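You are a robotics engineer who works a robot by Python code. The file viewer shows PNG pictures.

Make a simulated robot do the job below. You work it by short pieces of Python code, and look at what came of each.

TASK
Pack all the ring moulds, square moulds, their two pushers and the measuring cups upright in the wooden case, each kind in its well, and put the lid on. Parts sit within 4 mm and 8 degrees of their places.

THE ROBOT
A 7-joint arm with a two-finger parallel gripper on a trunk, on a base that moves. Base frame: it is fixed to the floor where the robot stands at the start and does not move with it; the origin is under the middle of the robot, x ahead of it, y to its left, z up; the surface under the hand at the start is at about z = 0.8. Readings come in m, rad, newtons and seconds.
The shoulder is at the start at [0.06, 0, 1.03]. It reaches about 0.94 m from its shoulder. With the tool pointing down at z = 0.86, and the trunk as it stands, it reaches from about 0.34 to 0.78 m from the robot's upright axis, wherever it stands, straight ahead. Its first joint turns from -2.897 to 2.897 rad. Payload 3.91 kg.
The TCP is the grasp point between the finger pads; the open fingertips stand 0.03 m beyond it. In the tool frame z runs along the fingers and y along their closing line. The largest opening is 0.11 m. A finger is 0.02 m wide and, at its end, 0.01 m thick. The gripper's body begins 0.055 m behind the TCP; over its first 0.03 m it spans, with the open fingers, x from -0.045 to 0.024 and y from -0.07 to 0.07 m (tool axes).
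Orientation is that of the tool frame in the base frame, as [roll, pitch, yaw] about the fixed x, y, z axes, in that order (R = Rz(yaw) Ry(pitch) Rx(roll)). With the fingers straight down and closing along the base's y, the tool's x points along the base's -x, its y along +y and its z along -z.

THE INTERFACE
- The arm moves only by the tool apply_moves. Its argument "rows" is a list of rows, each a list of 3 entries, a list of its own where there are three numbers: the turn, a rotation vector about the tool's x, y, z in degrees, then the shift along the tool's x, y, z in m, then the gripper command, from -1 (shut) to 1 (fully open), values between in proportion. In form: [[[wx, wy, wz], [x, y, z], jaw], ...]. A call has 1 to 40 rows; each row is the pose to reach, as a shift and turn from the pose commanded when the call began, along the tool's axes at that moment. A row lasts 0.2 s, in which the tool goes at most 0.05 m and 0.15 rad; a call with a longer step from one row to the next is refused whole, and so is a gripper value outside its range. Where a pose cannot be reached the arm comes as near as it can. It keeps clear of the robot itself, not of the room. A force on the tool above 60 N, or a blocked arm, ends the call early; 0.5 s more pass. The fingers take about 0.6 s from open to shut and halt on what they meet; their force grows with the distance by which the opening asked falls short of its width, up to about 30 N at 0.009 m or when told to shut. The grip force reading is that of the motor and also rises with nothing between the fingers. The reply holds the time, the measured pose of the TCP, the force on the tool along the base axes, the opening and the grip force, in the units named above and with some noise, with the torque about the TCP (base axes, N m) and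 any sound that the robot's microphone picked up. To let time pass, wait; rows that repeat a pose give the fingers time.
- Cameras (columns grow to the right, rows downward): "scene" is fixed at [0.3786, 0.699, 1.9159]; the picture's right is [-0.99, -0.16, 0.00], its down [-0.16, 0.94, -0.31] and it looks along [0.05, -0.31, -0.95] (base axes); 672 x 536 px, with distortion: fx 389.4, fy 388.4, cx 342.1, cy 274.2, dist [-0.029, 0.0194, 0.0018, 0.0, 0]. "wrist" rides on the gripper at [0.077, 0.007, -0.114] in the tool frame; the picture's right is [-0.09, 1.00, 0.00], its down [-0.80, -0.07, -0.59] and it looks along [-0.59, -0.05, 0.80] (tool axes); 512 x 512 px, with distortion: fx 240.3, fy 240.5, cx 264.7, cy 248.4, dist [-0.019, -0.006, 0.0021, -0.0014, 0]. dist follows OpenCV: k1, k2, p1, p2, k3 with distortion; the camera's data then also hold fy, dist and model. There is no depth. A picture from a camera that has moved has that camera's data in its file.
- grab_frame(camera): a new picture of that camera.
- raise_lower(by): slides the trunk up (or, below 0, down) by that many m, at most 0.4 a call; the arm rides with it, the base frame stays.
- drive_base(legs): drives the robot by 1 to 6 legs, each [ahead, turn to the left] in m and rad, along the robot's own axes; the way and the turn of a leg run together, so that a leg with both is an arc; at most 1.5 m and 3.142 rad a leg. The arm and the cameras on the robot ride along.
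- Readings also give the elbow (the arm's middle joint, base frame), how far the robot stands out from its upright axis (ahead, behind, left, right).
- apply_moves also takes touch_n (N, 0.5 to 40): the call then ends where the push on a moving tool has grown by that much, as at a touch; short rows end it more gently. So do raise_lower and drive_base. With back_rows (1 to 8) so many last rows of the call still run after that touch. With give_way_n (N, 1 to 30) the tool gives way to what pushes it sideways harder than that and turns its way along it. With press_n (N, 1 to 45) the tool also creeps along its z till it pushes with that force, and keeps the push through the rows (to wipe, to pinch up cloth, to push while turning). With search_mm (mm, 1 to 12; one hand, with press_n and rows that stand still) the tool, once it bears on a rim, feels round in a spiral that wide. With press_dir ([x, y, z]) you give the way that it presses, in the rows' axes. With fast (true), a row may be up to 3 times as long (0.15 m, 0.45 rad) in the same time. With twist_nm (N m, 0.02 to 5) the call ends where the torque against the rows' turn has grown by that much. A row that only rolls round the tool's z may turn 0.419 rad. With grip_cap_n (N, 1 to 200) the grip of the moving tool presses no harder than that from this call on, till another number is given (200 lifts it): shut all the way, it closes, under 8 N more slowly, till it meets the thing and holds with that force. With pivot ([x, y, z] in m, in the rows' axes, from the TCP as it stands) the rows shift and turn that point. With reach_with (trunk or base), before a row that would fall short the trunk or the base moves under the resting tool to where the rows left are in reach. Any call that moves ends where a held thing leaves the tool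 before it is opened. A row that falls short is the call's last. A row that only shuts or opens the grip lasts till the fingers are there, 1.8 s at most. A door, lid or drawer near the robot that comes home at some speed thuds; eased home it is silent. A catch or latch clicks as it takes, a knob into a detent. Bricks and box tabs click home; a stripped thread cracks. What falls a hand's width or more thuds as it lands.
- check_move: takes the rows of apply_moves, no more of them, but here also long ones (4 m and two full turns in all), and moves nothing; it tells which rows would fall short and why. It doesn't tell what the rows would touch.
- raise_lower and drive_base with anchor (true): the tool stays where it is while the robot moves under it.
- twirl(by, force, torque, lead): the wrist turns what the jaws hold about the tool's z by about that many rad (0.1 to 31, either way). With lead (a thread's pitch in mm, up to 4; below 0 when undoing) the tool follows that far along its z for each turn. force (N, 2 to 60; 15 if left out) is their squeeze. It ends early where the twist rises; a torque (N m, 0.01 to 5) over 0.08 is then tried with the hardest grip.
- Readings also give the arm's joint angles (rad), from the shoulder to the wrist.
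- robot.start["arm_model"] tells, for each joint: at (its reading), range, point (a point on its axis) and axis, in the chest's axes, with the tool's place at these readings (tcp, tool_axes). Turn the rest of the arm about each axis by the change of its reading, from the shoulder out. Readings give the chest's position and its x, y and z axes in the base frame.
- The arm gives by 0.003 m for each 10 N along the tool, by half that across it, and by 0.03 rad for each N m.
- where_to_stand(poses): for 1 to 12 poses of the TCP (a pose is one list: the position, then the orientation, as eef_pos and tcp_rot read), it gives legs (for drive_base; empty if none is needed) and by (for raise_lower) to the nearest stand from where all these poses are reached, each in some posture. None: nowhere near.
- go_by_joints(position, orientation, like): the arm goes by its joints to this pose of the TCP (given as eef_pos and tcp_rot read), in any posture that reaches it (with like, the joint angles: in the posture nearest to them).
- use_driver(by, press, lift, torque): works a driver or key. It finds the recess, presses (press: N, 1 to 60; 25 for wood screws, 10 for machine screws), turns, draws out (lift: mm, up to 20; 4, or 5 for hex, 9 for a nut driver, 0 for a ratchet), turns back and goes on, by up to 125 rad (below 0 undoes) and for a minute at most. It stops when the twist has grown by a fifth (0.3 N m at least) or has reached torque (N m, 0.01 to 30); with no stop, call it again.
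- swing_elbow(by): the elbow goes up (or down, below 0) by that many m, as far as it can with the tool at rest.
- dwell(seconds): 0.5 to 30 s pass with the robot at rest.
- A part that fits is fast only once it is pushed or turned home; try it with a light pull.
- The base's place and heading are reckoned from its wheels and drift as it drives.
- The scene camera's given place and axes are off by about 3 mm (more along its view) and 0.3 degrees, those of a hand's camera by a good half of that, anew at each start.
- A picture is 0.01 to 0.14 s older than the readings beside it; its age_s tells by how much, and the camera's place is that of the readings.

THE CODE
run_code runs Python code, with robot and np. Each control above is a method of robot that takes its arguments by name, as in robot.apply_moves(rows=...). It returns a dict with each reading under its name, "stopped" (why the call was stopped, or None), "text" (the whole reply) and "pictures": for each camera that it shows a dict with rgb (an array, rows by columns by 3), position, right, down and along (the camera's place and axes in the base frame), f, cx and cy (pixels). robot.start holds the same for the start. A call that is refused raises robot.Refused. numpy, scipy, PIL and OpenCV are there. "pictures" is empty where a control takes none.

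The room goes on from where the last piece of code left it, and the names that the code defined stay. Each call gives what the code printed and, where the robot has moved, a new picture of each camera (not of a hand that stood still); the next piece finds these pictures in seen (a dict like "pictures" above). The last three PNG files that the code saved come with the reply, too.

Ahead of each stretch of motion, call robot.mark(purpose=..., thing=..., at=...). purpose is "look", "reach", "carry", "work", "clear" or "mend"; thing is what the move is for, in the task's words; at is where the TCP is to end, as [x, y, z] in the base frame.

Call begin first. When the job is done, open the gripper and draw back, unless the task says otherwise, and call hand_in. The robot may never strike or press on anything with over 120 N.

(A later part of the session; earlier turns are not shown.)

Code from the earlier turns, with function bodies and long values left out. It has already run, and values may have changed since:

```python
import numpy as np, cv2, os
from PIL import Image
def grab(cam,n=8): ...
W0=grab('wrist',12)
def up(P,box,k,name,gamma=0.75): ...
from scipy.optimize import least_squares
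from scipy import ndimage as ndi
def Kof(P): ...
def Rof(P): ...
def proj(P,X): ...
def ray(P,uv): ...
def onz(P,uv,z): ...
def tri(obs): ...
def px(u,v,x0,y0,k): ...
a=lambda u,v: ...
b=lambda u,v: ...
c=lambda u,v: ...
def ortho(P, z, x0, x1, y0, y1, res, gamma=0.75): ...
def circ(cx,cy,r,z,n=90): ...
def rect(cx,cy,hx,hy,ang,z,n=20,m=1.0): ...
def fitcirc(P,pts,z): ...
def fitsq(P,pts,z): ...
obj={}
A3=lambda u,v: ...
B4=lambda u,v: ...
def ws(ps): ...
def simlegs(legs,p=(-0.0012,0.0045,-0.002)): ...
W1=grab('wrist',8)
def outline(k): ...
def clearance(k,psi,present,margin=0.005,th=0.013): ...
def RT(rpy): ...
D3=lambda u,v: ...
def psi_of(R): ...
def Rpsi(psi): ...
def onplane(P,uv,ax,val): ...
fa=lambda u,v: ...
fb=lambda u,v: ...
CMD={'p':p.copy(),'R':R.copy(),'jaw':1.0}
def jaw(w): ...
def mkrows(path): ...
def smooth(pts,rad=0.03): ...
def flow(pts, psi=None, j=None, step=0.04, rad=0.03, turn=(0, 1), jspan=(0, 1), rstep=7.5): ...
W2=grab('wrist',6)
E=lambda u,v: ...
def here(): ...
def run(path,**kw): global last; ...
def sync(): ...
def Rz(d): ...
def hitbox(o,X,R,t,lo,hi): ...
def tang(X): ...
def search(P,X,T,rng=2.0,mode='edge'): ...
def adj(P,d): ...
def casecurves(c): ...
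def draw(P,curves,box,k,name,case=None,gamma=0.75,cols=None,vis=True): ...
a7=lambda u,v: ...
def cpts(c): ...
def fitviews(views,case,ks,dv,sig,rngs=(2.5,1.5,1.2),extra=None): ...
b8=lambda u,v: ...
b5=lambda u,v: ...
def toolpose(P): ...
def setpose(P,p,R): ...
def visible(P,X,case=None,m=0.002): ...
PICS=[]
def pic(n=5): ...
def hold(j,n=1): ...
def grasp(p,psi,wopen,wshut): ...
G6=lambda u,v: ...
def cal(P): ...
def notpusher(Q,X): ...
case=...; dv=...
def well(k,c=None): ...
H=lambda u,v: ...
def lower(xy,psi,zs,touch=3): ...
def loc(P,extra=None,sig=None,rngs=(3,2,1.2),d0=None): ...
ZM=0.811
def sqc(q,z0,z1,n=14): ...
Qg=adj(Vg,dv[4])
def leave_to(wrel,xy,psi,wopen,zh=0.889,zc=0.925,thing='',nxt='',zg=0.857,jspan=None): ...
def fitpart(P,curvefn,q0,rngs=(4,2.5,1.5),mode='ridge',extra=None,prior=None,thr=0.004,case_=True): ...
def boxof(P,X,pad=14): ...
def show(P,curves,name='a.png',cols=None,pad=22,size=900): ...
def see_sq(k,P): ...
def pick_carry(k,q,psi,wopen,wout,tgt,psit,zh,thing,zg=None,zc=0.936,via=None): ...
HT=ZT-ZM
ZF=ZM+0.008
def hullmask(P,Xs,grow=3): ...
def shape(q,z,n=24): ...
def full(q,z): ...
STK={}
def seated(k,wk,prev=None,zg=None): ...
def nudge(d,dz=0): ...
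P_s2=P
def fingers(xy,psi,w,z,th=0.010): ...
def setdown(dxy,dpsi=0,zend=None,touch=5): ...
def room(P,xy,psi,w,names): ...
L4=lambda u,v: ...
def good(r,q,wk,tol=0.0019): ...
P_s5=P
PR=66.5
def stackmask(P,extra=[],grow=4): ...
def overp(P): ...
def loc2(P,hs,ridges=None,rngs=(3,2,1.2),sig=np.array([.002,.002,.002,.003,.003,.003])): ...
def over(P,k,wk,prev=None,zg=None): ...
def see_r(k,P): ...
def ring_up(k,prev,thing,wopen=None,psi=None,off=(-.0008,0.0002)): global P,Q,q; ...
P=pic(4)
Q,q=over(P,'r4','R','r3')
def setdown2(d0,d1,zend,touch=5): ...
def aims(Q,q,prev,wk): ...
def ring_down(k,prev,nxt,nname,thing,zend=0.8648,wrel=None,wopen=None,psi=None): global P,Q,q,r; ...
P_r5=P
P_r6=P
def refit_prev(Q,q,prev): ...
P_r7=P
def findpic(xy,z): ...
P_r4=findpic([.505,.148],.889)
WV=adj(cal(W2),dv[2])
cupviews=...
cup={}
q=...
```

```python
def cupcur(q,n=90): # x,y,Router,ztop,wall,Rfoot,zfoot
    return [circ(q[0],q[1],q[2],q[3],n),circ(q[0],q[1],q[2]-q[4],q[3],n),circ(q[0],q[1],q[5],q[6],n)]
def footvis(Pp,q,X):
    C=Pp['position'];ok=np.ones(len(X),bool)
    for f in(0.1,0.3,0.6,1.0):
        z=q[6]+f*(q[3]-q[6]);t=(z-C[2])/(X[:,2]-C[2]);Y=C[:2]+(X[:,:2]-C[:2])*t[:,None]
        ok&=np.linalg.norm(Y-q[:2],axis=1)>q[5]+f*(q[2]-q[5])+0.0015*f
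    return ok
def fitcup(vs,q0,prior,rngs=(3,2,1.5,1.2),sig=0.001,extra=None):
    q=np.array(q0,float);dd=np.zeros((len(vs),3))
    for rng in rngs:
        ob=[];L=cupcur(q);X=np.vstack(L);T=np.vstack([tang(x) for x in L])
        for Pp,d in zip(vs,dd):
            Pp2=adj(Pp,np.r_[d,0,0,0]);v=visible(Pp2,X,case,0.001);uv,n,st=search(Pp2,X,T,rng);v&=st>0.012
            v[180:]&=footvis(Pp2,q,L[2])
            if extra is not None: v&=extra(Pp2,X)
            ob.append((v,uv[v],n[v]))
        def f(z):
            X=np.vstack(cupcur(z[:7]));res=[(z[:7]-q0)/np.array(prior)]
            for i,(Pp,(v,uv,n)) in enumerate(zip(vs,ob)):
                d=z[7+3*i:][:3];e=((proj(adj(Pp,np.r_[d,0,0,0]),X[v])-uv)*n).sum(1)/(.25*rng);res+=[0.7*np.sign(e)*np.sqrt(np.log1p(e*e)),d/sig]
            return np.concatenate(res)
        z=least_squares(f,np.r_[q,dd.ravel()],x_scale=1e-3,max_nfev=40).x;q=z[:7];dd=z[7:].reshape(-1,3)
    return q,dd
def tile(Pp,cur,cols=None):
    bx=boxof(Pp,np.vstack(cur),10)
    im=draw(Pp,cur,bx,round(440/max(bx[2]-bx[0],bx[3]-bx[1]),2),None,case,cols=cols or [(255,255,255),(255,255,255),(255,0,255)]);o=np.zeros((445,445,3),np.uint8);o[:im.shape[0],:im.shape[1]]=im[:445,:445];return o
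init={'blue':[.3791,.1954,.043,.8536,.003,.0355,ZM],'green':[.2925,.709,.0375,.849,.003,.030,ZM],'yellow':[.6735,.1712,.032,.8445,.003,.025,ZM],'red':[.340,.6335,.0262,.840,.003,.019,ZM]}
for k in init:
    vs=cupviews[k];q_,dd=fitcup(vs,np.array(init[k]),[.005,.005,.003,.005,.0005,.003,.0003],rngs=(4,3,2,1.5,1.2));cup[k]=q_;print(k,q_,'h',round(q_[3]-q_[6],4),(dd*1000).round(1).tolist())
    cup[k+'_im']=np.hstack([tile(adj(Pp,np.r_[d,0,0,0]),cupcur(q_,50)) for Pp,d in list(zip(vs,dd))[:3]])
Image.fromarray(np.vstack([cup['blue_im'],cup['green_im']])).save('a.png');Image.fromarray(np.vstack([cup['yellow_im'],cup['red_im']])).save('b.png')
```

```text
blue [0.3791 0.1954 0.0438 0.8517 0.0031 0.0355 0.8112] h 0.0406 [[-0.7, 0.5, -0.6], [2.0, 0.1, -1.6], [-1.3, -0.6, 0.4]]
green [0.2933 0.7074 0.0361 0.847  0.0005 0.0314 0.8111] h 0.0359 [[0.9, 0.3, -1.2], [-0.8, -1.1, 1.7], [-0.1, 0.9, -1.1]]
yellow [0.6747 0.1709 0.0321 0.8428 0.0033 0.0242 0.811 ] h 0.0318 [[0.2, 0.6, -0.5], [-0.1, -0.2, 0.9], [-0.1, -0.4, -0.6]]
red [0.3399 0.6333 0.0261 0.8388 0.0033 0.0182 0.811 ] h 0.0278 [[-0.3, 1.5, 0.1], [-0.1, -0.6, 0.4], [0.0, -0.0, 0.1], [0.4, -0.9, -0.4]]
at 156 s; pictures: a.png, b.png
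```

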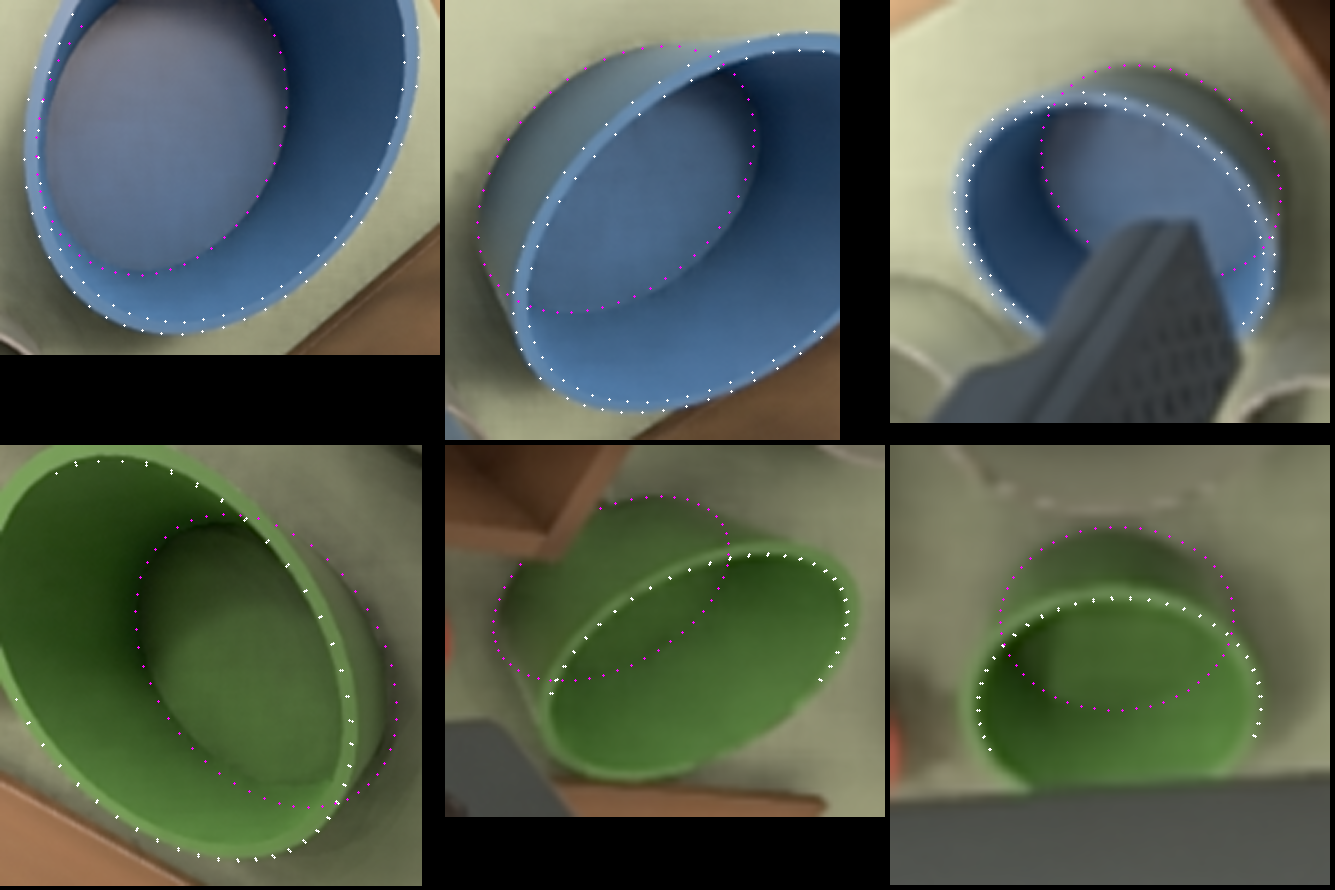

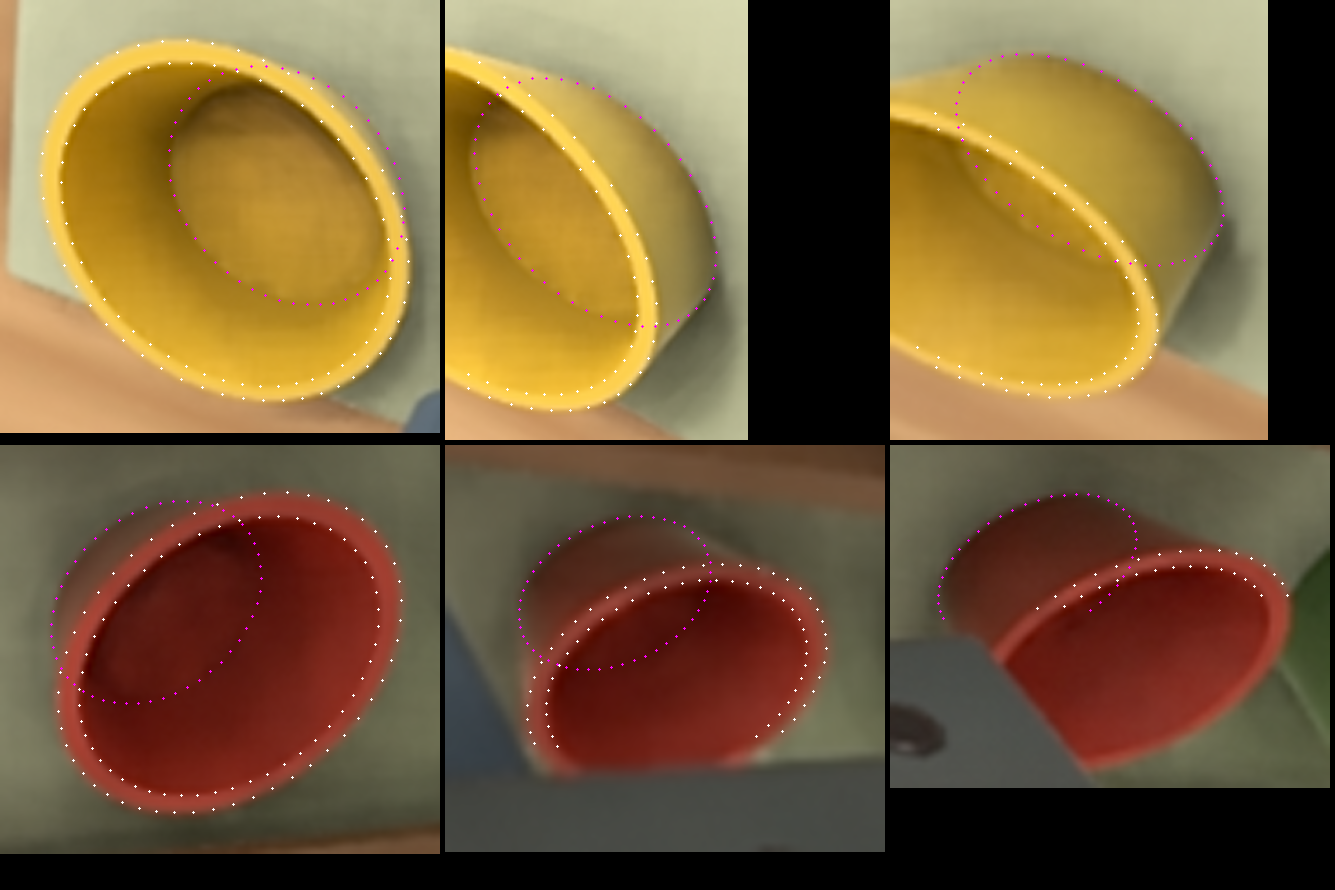

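```python
CUP={'blue':(.044,.040,.036),'green':(.038,.036,.030),'yellow':(.032,.032,.024),'red':(.026,.028,.018)}
def see_cup(k,P):
    R_,h,rf=CUP[k];o=cup[k]
    q,dd=fitcup([P],np.array([o[0],o[1],R_,ZM+h,.0031,rf,ZM]),[.004,.004,.0001,.002,.0001,.0003,.002],rngs=(4,2.5,1.5,1.2),sig=1e-5)
    show(P,cupcur(q,60),cols=[(255,255,255),(255,255,255),(255,0,255)]);print(' ',k,q,'shift',((q[:2]-o[:2])*1000).round(1),'dz top %.1f foot %.1f'%((q[3]-ZM-h)*1000,(q[6]-ZM)*1000));return q
leave_to(0.100,cup['blue'][:2],PR,0.103,zh=0.894,thing='ring mould 7 (largest)',nxt='blue measuring cup (largest)',zg=0.865)
P=pic();q=see_cup('blue',P)
```

```text
t=156.7 tcp [0.248  0.5326 0.8651] err_mm [-0.6 -0.8  1.1] rot_err [-0.09  0.13 -0.21] F=[1.1, -0.2, 0.4] w=0.1004 g=0.0 stop=None
   ['mean force: [0.12, 0.51, 0.07]']
t=159.6 tcp [0.3828 0.1952 0.8913] err_mm [ 3.7 -0.2 -2.7] rot_err [ 0.26  0.2  -0.06] F=[0.7, -0.6, 0.1] w=0.1038 g=0.1 stop=None
  blue [0.3766 0.1959 0.044  0.8526 0.0031 0.036  0.811 ] shift [-2.5  0.5] dz top 1.6 foot 0.0
at 160 s; pictures: scene, wrist, a.png
```

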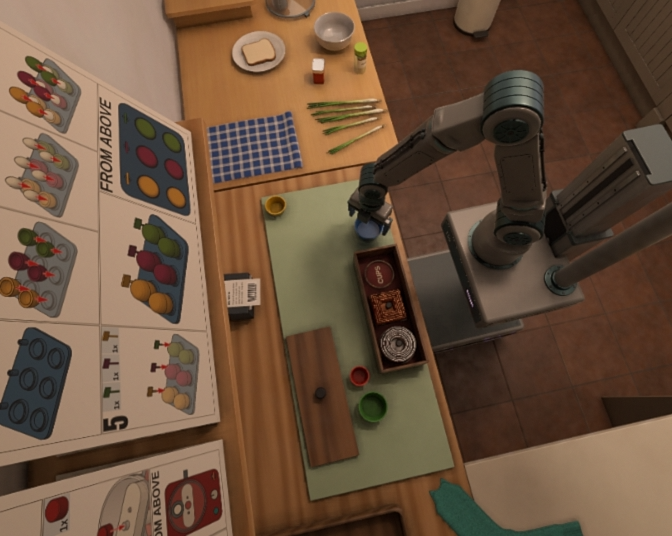

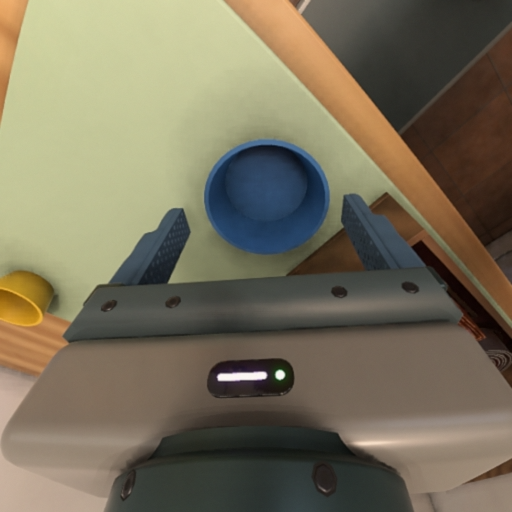

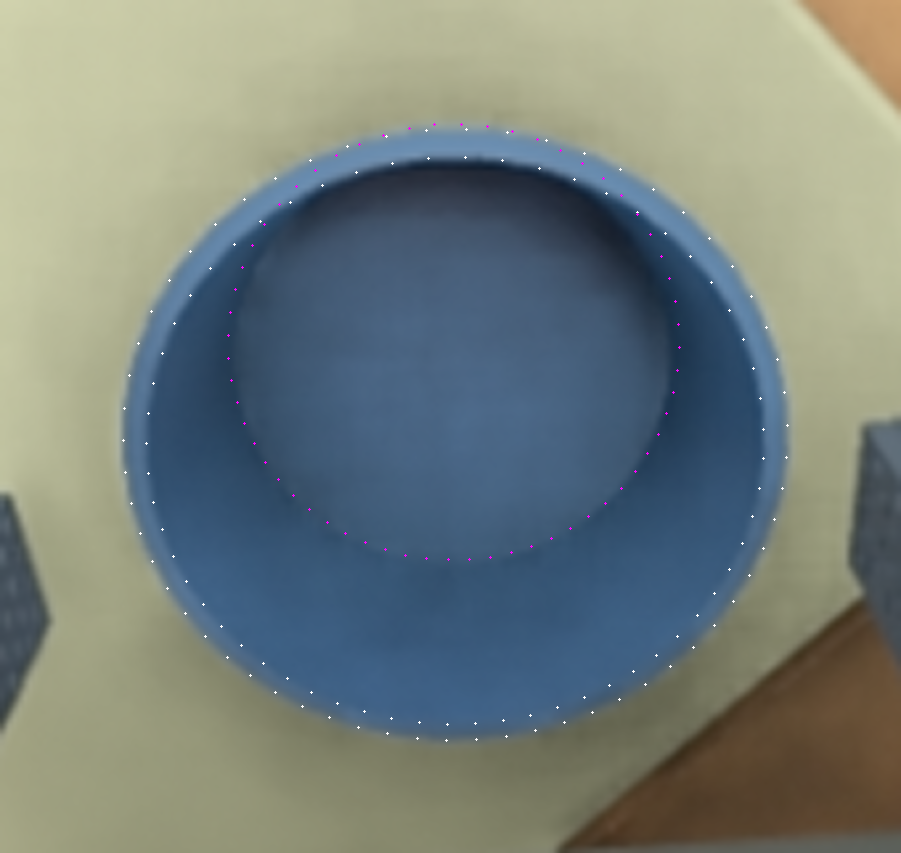

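```python
def over_cup(P,k,zg,prev=None):
    R_,h,rf=CUP[k];t=CMD['p'];zt=t[2]-(zg-ZM-h)
    hs=[np.r_[circ(t[0],t[1],R_,zt,40),circ(t[0],t[1],rf,zt-h,40)],np.r_[full(STK['r7'],ZF),full(STK['r7'],ZF+HT)]]
    if prev: o=STK['blue'];hs.append(np.r_[circ(o[0],o[1],.044,ZF+.04,40),circ(o[0],o[1],.036,ZF,40)])
    Q=loc2(P,hs);tp,tR=toolpose(Q);print('  tool by case',tp,'minus cmd',((tp-t)*1000).round(1))
    zt=tp[2]-(zg-ZM-h)
    q,dd=fitcup([Q],np.array([tp[0],tp[1],R_,zt,.0031,rf,zt-h]),[.003,.003,.0001,.0015,.0001,.0001,.0005],rngs=(3,2,1.5,1.2),sig=1e-5)
    print('  held',q,'top below tcp %.1f (planned %.1f)'%((tp[2]-q[3])*1000,(zg-ZM-h)*1000),'held - well',((q[:2]-well('C'))*1000).round(1),'held - tool',((q[:2]-tp[:2])*1000).round(1))
    cur=cupcur(q,60);cols=[(255,255,255),(255,255,255),(255,0,255)]
    if prev: cur+=cupcur(STK[prev],60)[:2];cols+=[(255,255,0)]*2
    show(Q,cur,cols=cols);draw(Q,casecurves(case),(0,0,512,300),2.2,'b.png',case);return Q,q
pick_carry('blue',np.array([0.3778,0.1957]),PR,0.103,0.0875,well('C')-[.0007,.0002],PR,0.886,'blue measuring cup (largest)',zg=0.865,zc=0.946)
P=pic();Q,q=over_cup(P,'blue',0.865)
```

```text
t=161.0 tcp [0.3788 0.1969 0.8643] err_mm [ 1.   1.2 -0.7] rot_err [-0.03  0.15  0.08] F=[-0.2, -0.6, 0.2] w=0.0865 g=17.9 stop=None
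t=163.0 tcp [0.3269 0.3356 0.8876] err_mm [0.3 0.6 1.6] rot_err [ 0.07  0.07 -0.05] F=[-0.2, 0.1, -1.0] w=0.0865 g=18.0 stop=None
  loc n 144 med px 0.16
  tool by case [0.3268 0.3365 0.8862] minus cmd [0.2 1.5 0.2]
  held [0.3268 0.3363 0.044  0.8734 0.0033 0.036  0.8323] top below tcp 12.8 (planned 14.0) held - well [-0.6  1.1] held - tool [-0.  -0.2]
at 163 s; pictures: scene, wrist, a.png, b.png
```

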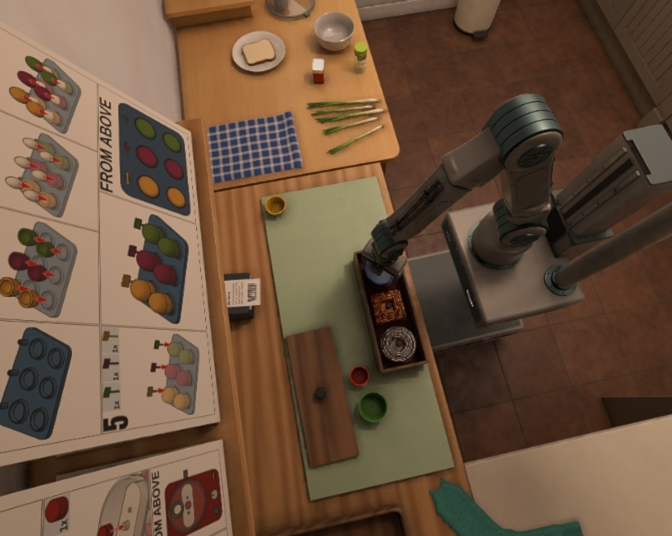

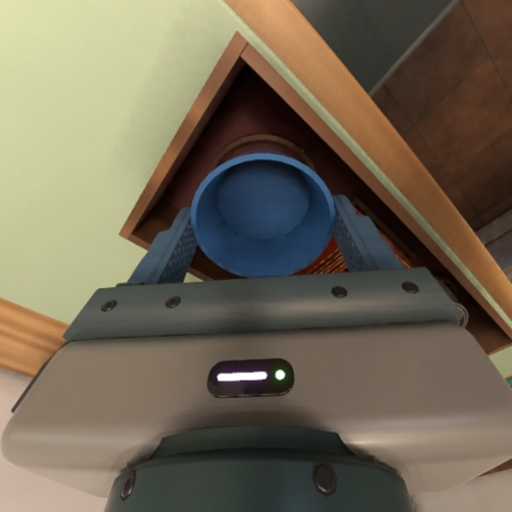

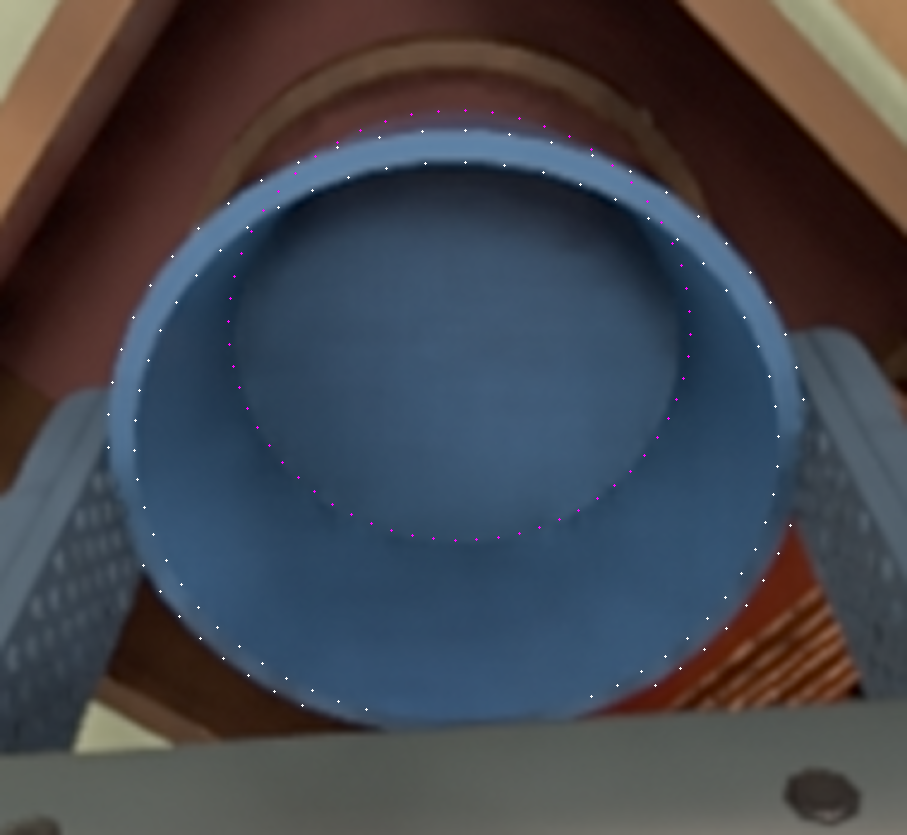

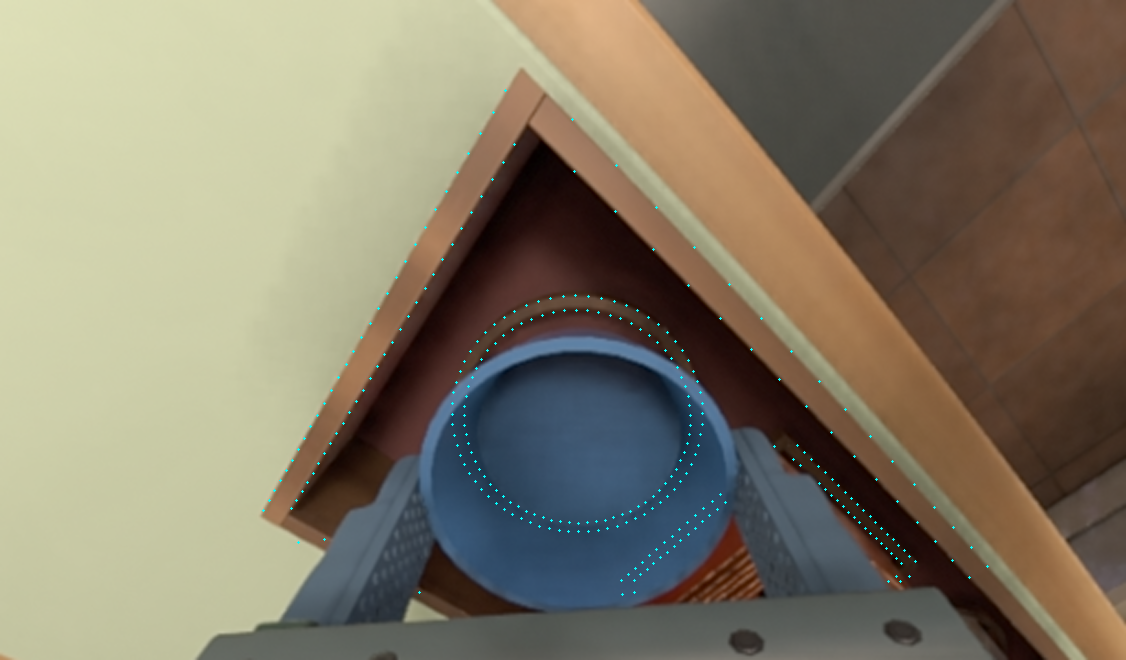

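```python
r=setdown2(*aims(Q,q,None,'C'),0.872)
if r['stopped'] and CMD['p'][2]<0.874: CMD['p'][2]=0.8723
P=pic(4);Q,q=over_cup(P,'blue',0.8642);STK['blue']=q;os.replace('a.png','c.png');os.remove('b.png')
if CMD['p'][2]<0.874 and np.linalg.norm(q[:2]-well('C'))<0.002 and abs(r['ft_force'][2])<5:
    leave_to(0.097,np.array([0.2925,0.7075]),PR,0.092,zh=0.889,zc=0.927,thing='blue measuring cup (largest)',nxt='green measuring cup',zg=0.871)
    P=pic();q=see_cup('green',P)
```

```text
aims mm [ 0.3 -0.7] [-0.2  0.1]
t=164.3 tcp [0.3269 0.3341 0.8737] err_mm [ 0.3 -0.7  1.7] rot_err [ 0.04  0.15 -0.  ] F=[-0.4, 0.1, 3.3] w=0.0865 g=17.5 stop=None
  loc n 121 med px 0.19
  tool by case [0.3273 0.3354 0.8718] minus cmd [ 0.7  0.7 -0.2]
  held [0.3273 0.3352 0.044  0.8592 0.0033 0.036  0.8186] top below tcp 12.6 (planned 13.2) held - well [-0.1 -0. ] held - tool [-0.  -0.3]
t=164.9 tcp [0.3277 0.335  0.873 ] err_mm [1.1 0.2 1. ] rot_err [-0.01  0.17 -0.02] F=[-0.4, -0.6, 0.0] w=0.0973 g=0.0 stop=None
   ['mean force: [0.09, 0.03, 1.47]']
t=168.0 tcp [0.292  0.708  0.8904] err_mm [-0.5  0.5  1.4] rot_err [ 0.1   0.19 -0.11] F=[0.4, 0.1, -0.5] w=0.0928 g=0.0 stop=None
  green [0.2933 0.7074 0.038  0.8456 0.0032 0.03   0.811 ] shift [-0.  -0.1] dz top -1.4 foot 0.0
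at 168 s; pictures: scene, wrist, c.png, a.png
```

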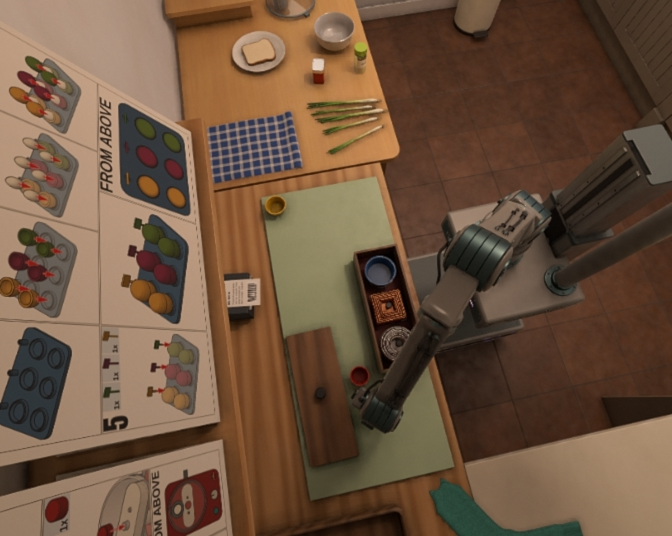

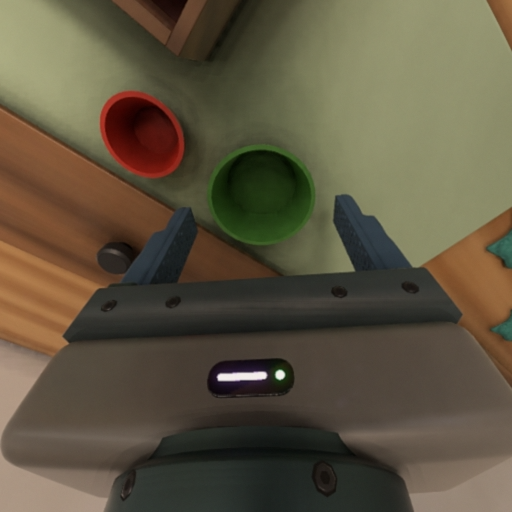

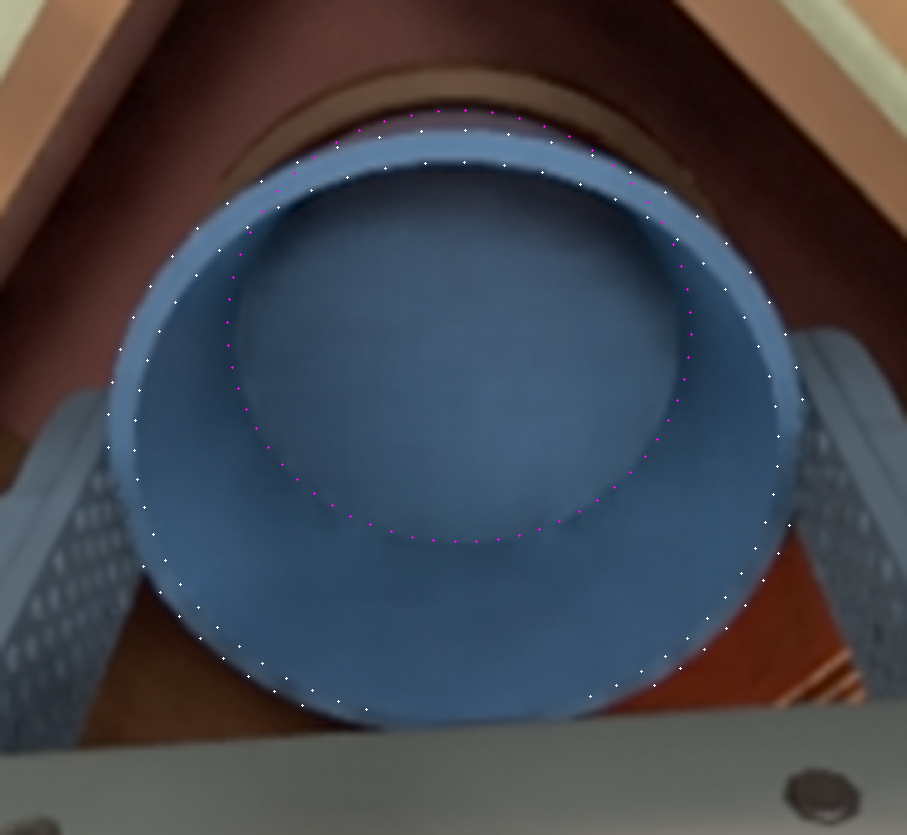

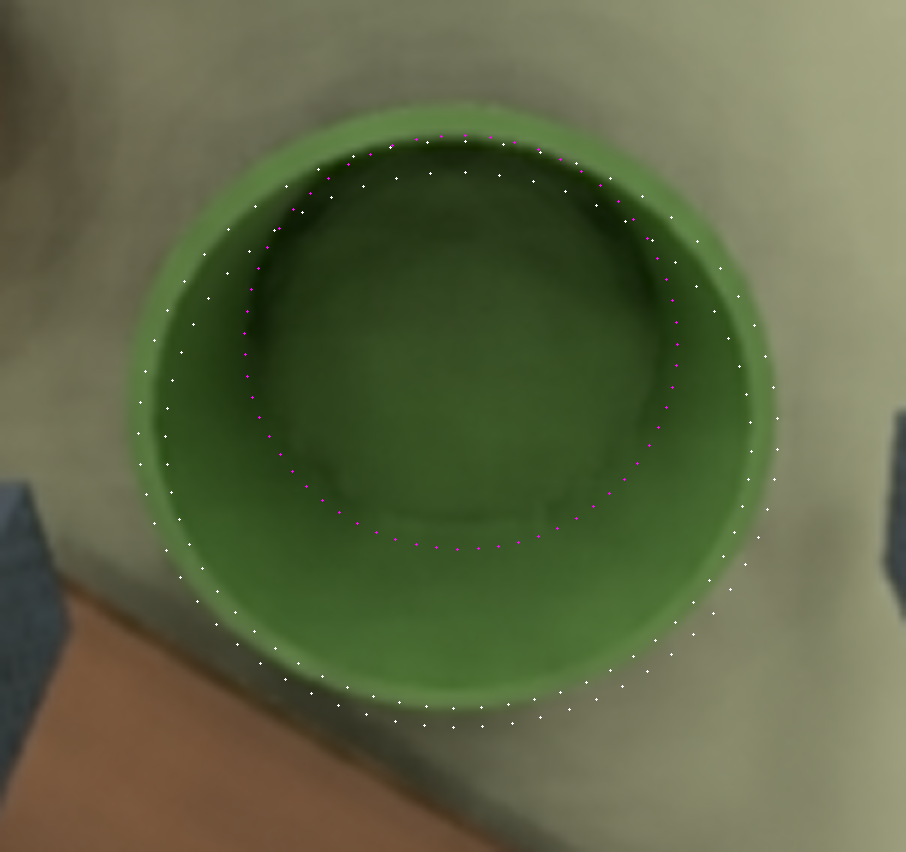

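```python
def coarse(P,q0,span=0.005,zs=(-.003,0,.003),extra=None):
    im=np.sqrt(np.clip(P['rgb'],0,None).astype(np.float32)/255);im=cv2.GaussianBlur(im,(0,0),0.6)
    G=np.sqrt((cv2.Sobel(im,-1,1,0)**2+cv2.Sobel(im,-1,0,1)**2).sum(2))**0.5
    best=(-1,None);X0=np.vstack(cupcur(q0,70)[:2]);v=visible(P,X0,case,0.002)
    if extra is not None:v&=extra(P,X0)
    X0=X0[v]
    for dz in zs:
        for dx in np.arange(-span,span+1e-6,0.0005):
            for dy in np.arange(-span,span+1e-6,0.0005):
                uv=proj(P,X0+[dx,dy,dz]);s=ndi.map_coordinates(G,[uv[:,1],uv[:,0]],order=1).mean()
                if s>best[0]:best=(s,(dx,dy,dz))
    q=np.array(q0);q[[0,1,3]]+=best[1];q[6]+=best[1][2];return q
def see_cup(k,P):
    R_,h,rf=CUP[k];o=cup[k]
    q0=coarse(P,np.array([o[0],o[1],R_,ZM+h,.0032,rf,ZM]),zs=(-.003,-.0015,0,.0015,.003))
    q,dd=fitcup([P],q0,[.004,.004,.0001,.002,.0001,.0003,.002],rngs=(1.5,1.2),sig=1e-5)
    show(P,cupcur(q,60),cols=[(255,255,255),(255,255,255),(255,0,255)]);print(' ',k,q,'shift',((q[:2]-o[:2])*1000).round(1),'dz top %.1f'%((q[3]-ZM-h)*1000));return q
q=see_cup('red',P);cup['red']=q;os.replace('a.png','b.png');q=see_cup('green',P)
```

```text
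red [0.3391 0.6323 0.026  0.8388 0.0032 0.018  0.8105] shift [-0.8 -1. ] dz top -0.2
  green [0.2922 0.7038 0.038  0.8464 0.0032 0.03   0.811 ] shift [-1.1 -3.7] dz top -0.6
at 168 s; pictures: b.png, a.png
```

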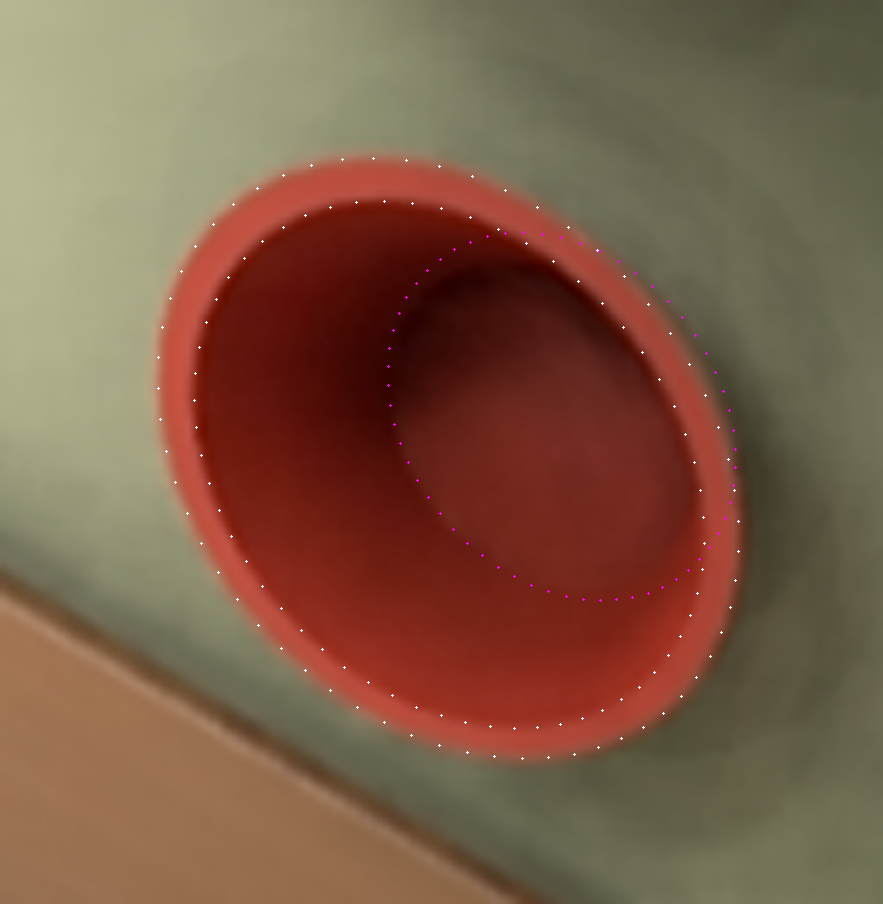

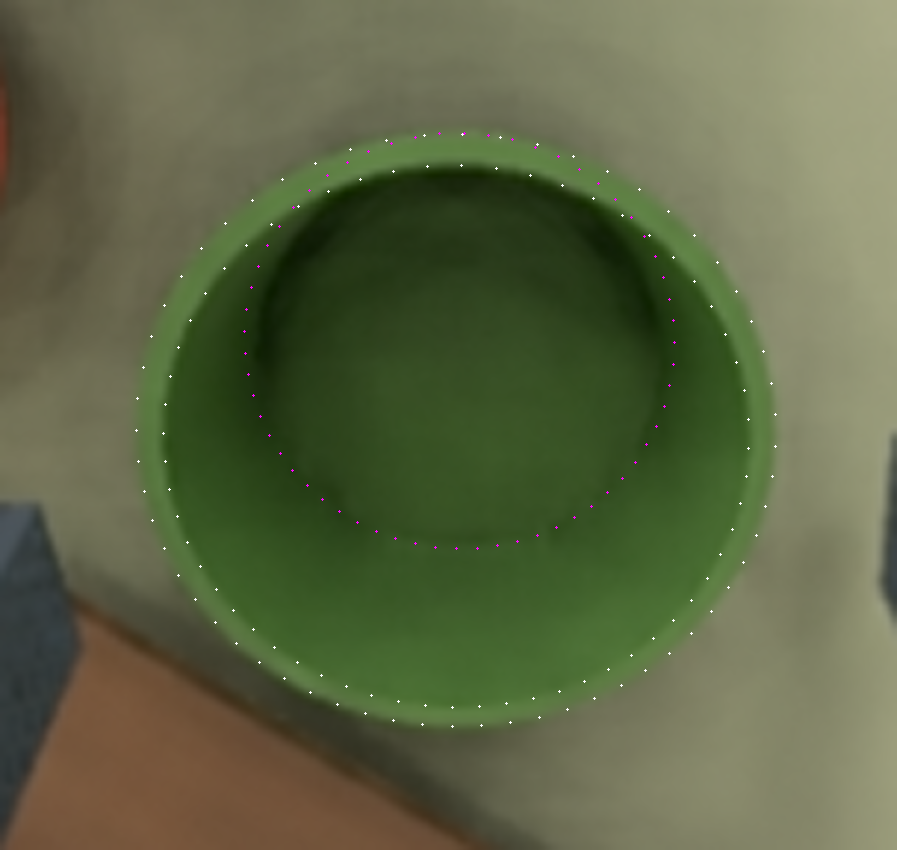

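```python
cup['green']=q
def cup_grip(k,xy,zg,thing,psi=None):
    R_,h,rf=CUP[k]
    robot.mark(purpose="reach",thing=thing,at=[float(xy[0]),float(xy[1]),zg])
    r=grasp([xy[0],xy[1],zg],psi or PR,2*R_+0.015,2*R_-0.0075)
    P=pic(4);t=CMD['p']
    q0=coarse(P,np.array([t[0],t[1],R_,ZM+h,.0032,rf,ZM]),span=.003,zs=(-.003,-.0015,0,.0015,.003))
    q,dd=fitcup([P],q0,[.004,.004,.0001,.002,.0001,.0003,.002],rngs=(1.5,1.2),sig=1e-5)
    print('  top below tcp %.1f'%((t[2]-q[3])*1000),'held - tool',((q[:2]-t[:2])*1000).round(1))
    show(P,cupcur(q,60),cols=[(255,255,255),(255,255,255),(255,0,255)],pad=34,size=1100);return t[2]-q[3]
drop=cup_grip('green',[0.2922,0.7042],0.870,'green measuring cup')
```

```text
t=168.9 tcp [0.2931 0.702  0.8717] err_mm [ 0.9 -2.2  1.7] rot_err [ 0.18  0.21 -0.23] F=[-0.1, 1.6, 1.1] w=0.0741 g=17.8 stop=None
  top below tcp 24.2 held - tool [-0.  -0.3]
at 169 s; pictures: scene, wrist, a.png
```

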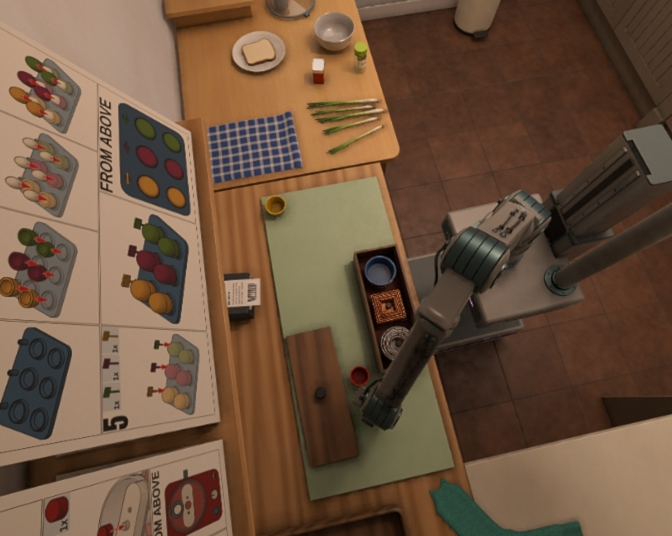

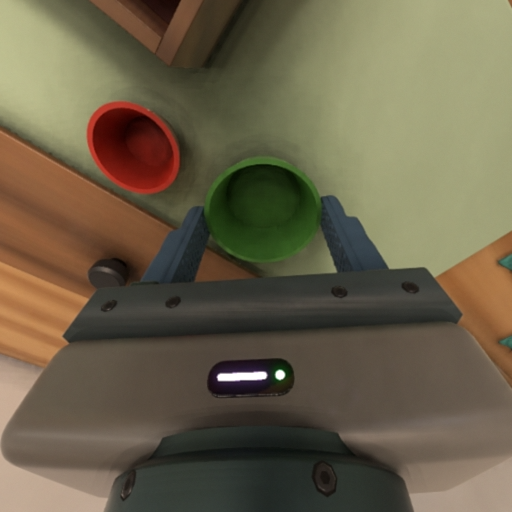

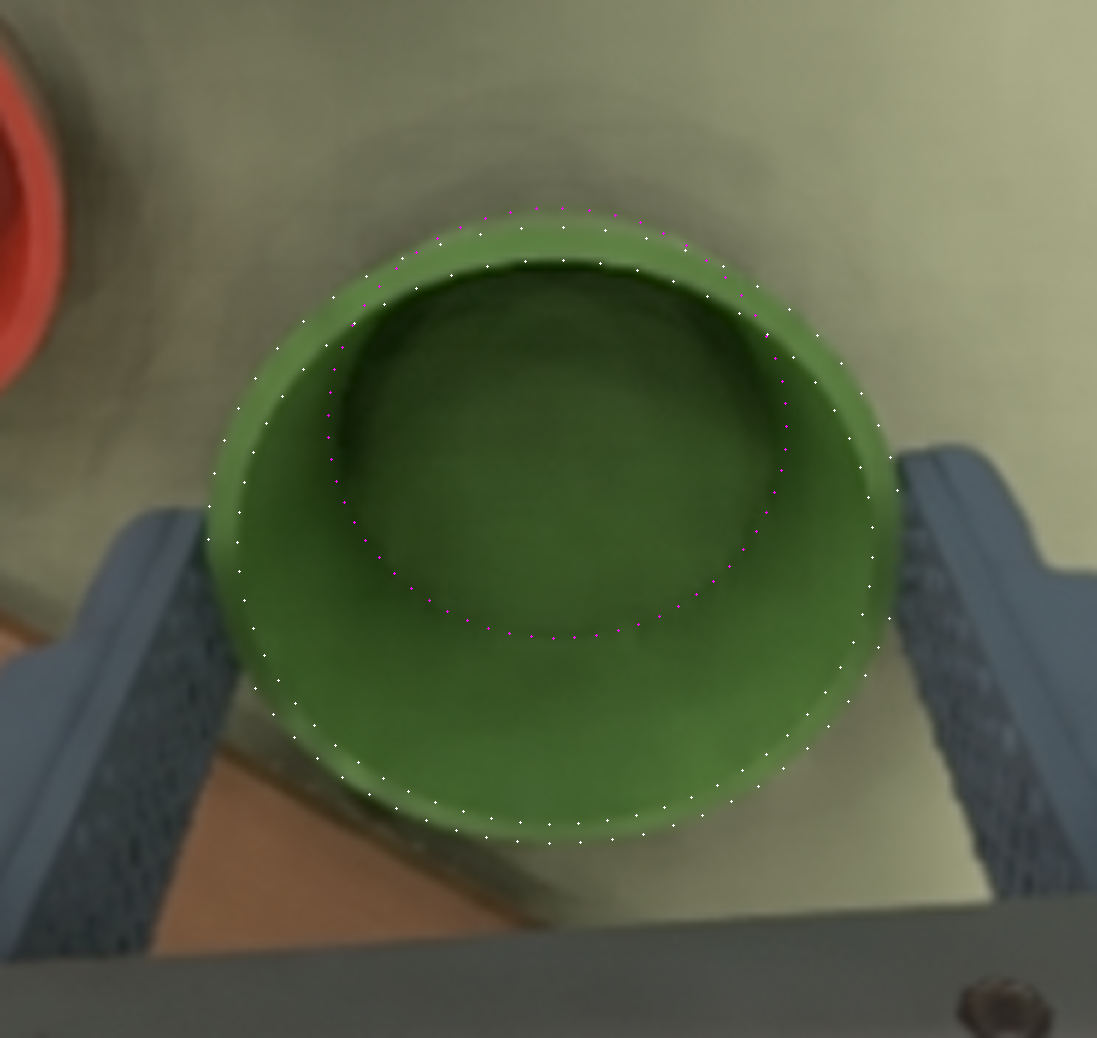

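```python
def cup_carry(k,thing,drop,off=(-.0006,-.0002),psi=PR):
    R_,h,rf=CUP[k];p=CMD['p'].copy();tgt=well('C')+off;zc=0.874+0.014+h+drop;zh=0.903
    robot.mark(purpose="carry",thing=thing,at=[float(tgt[0]),float(tgt[1]),0.8895])
    path=flow([[p[0],p[1],zc],[*tgt,zc],[*tgt,zh]],psi=psi,rad=0.022,step=0.034,turn=(.15,.85))
    path=[(p+[0,0,0.005],psi_of(CMD['R']),CMD['jaw'])]+path
    return run(path)
def over_cup(P,k,drop,prev=None):
    R_,h,rf=CUP[k];t=CMD['p'];zt=t[2]-drop
    hs=[np.r_[circ(t[0],t[1],R_,zt,40),circ(t[0],t[1],rf,zt-h,40)],np.r_[full(STK['r7'],ZF),full(STK['r7'],ZF+HT)]]
    o=STK['blue'];hs.append(np.r_[circ(o[0],o[1],.044,ZF+.04,40),circ(o[0],o[1],.036,ZF,40)])
    Q=loc2(P,hs);tp,tR=toolpose(Q);print('  tool by case',tp,'minus cmd',((tp-t)*1000).round(1))
    zt=tp[2]-drop
    q0=coarse(Q,np.array([tp[0],tp[1],R_,zt,.0032,rf,zt-h]),span=.002,zs=(-.0015,0,.0015))
    q,dd=fitcup([Q],q0,[.003,.003,.0001,.0015,.0001,.0001,.0005],rngs=(1.5,1.2),sig=1e-5)
    print('  held',q,'top below tcp %.1f'%((tp[2]-q[3])*1000),'held - well',((q[:2]-well('C'))*1000).round(1),'held - tool',((q[:2]-tp[:2])*1000).round(1))
    cur=cupcur(q,60);cols=[(255,255,255),(255,255,255),(255,0,255)]
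    if prev: cur+=cupcur(STK[prev],60)[:2];cols+=[(0,255,255)]*2
    show(Q,cur,cols=cols);return Q,q
r=cup_carry('green','green measuring cup',drop)
P=pic();Q,q=over_cup(P,'green',drop,'blue')
```

```text
t=172.8 tcp [0.3295 0.3354 0.9026] err_mm [ 2.8  0.4 -0.4] rot_err [-0.11  0.16 -0.18] F=[-0.2, -0.9, 0.7] w=0.0741 g=17.9 stop=None
  loc n 111 med px 0.07
  tool by case [0.3253 0.3341 0.904 ] minus cmd [-1.5 -0.9  1. ]
  held [0.3249 0.3332 0.0379 0.8812 0.0033 0.03   0.845 ] top below tcp 22.8 held - well [-2.5 -2. ] held - tool [-0.4 -0.9]
at 173 s; pictures: scene, wrist, a.png
```

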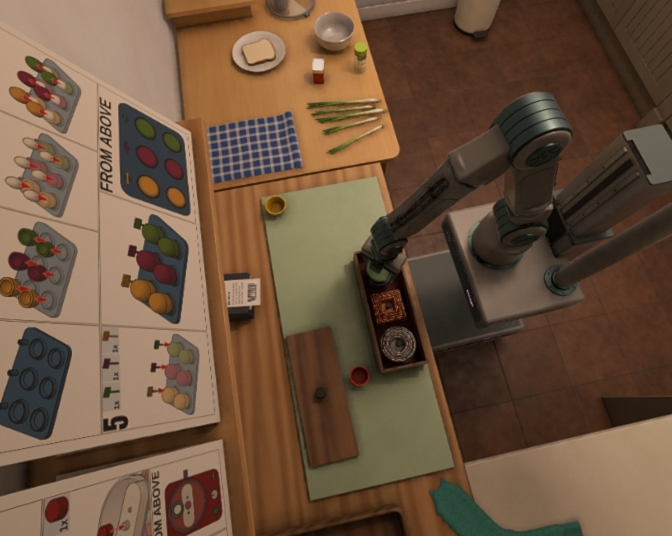

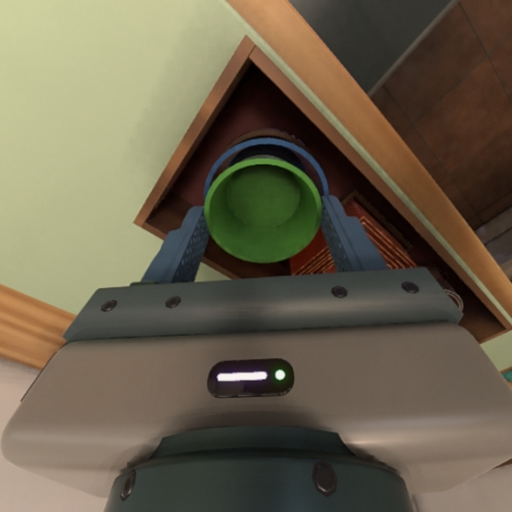

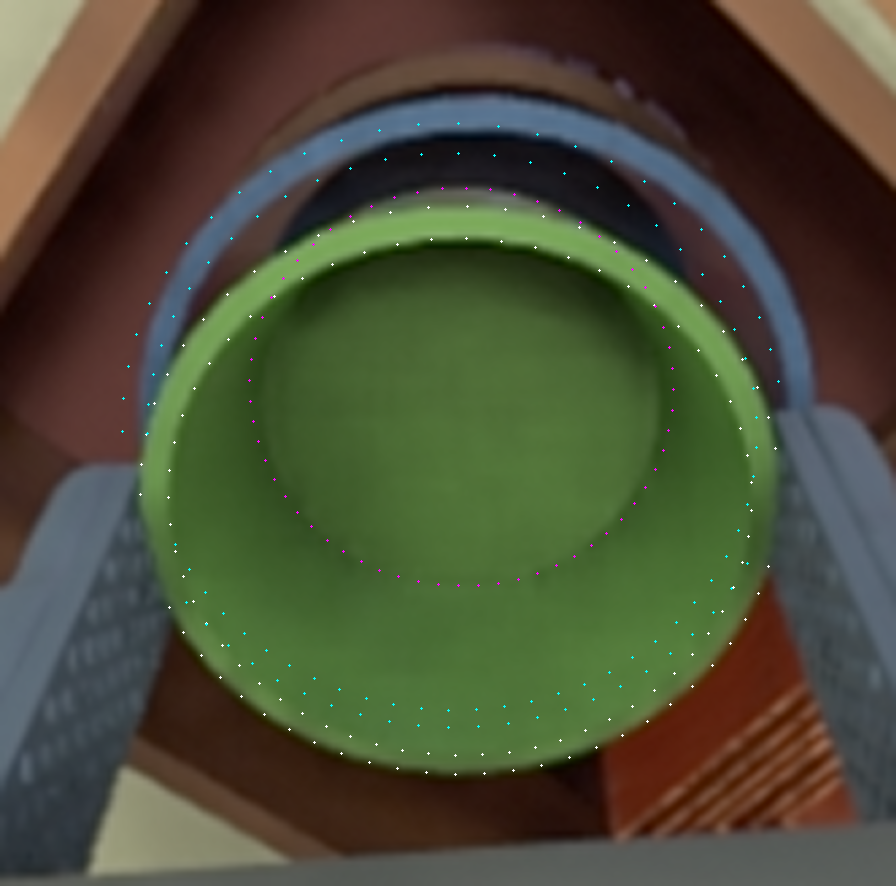

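```python
def coarse_loc(P,X,span=0.005):
    im=np.sqrt(np.clip(P['rgb'],0,None).astype(np.float32)/255);im=cv2.GaussianBlur(im,(0,0),0.6)
    G=np.sqrt((cv2.Sobel(im,-1,1,0)**2+cv2.Sobel(im,-1,0,1)**2).sum(2))**0.5;best=(-1,None)
    for dz in(-.002,-.001,0,.001,.002):
        for dx in np.arange(-span,span+1e-6,0.0005):
            for dy in np.arange(-span,span+1e-6,0.0005):
                uv=proj(P,X-[dx,dy,dz]);s=ndi.map_coordinates(G,[uv[:,1],uv[:,0]],order=1).mean()
                if s>best[0]:best=(s,(dx,dy,dz))
    return np.r_[best[1],0,0,0]
def loc3(P,hs_held,hs_other,more=[],sig=np.array([.002,.002,.002,.003,.003,.003])):
    exh=hullmask(P,hs_held,5);exa=stackmask(P,hs_held+hs_other,6)
    c=case;L=casecurves(c)[2:]+[rect(c['x'],c['y'],c['hx']-w_,c['hy']-w_,c['ang'],c['zt'],90,.97) for w_ in(0,c['w'])]
    X=np.vstack(L);T=np.vstack([tang(x) for x in L]);v=visible(P,X,case,.003)&exa(P,X);X=X[v];T=T[v]
    if more:
        X2=np.vstack(more);T2=np.vstack([tang(x) for x in more]);v=visible(P,X2,case,.003)&exh(P,X2);X=np.r_[X,X2[v]];T=np.r_[T,T2[v]]
    d=coarse_loc(P,X)
    for rng in(2,1.5,1.2):
        Q=adj(P,d);uv,n,st=search(Q,X,T,rng);v=st>0.012;w=np.clip(st[v]/.04,0,1)
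        def f(d):
            e=((proj(adj(P,d),X[v])-uv[v])*n[v]).sum(1)/0.3;return np.r_[np.sign(e)*np.sqrt(np.log1p(e*e))*w*0.7,d/sig]
        d=least_squares(f,d,x_scale=1e-3,max_nfev=30).x
    Q=adj(P,d);print('  loc n',int(v.sum()),'of',len(v),'med px %.2f'%np.median(np.abs(((proj(Q,X[v])-uv[v])*n[v]).sum(1))));return Q
def over_cup(P,k,drop,prev=None):
    R_,h,rf=CUP[k];t=CMD['p'];zt=t[2]-drop;o=STK['blue']
    Q=loc3(P,[np.r_[circ(t[0],t[1],R_,zt,40),circ(t[0],t[1],rf,zt-h,40)]],[np.r_[full(STK['r7'],ZF),full(STK['r7'],ZF+HT)],np.r_[circ(o[0],o[1],.044,ZF+.04,40),circ(o[0],o[1],.036,ZF,40)]],more=cupcur(o,70)[:2])
    tp,tR=toolpose(Q);print('  tool by case',tp,'minus cmd',((tp-t)*1000).round(1),'reading minus cmd',((P['read'][0]-t)*1000).round(1))
    zt=tp[2]-drop
    q0=coarse(Q,np.array([tp[0],tp[1],R_,zt,.0032,rf,zt-h]),span=.002,zs=(-.0015,0,.0015))
    q,dd=fitcup([Q],q0,[.003,.003,.0001,.0015,.0001,.0001,.0005],rngs=(1.5,1.2),sig=1e-5)
    print('  held',q,'top below tcp %.1f'%((tp[2]-q[3])*1000),'held - well',((q[:2]-well('C'))*1000).round(1),'held - tool',((q[:2]-tp[:2])*1000).round(1))
    cur=cupcur(q,60);cols=[(255,255,255),(255,255,255),(255,0,255)]
    if prev: cur+=cupcur(STK[prev],60)[:2];cols+=[(0,255,255)]*2
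    show(Q,cur,cols=cols);draw(Q,casecurves(case),(60,0,512,300),2.4,'b.png',case);return Q,q
Q,q=over_cup(P,'green',drop,'blue')
```

```text
loc n 362 of 365 med px 0.13
  tool by case [0.3293 0.3356 0.9022] minus cmd [ 2.5  0.6 -0.8] reading minus cmd [ 2.8  0.4 -0.4]
  held [0.3291 0.3347 0.0379 0.8795 0.0033 0.03   0.8433] top below tcp 22.7 held - well [ 1.7 -0.5] held - tool [-0.2 -0.9]
at 173 s; pictures: a.png, b.png
```

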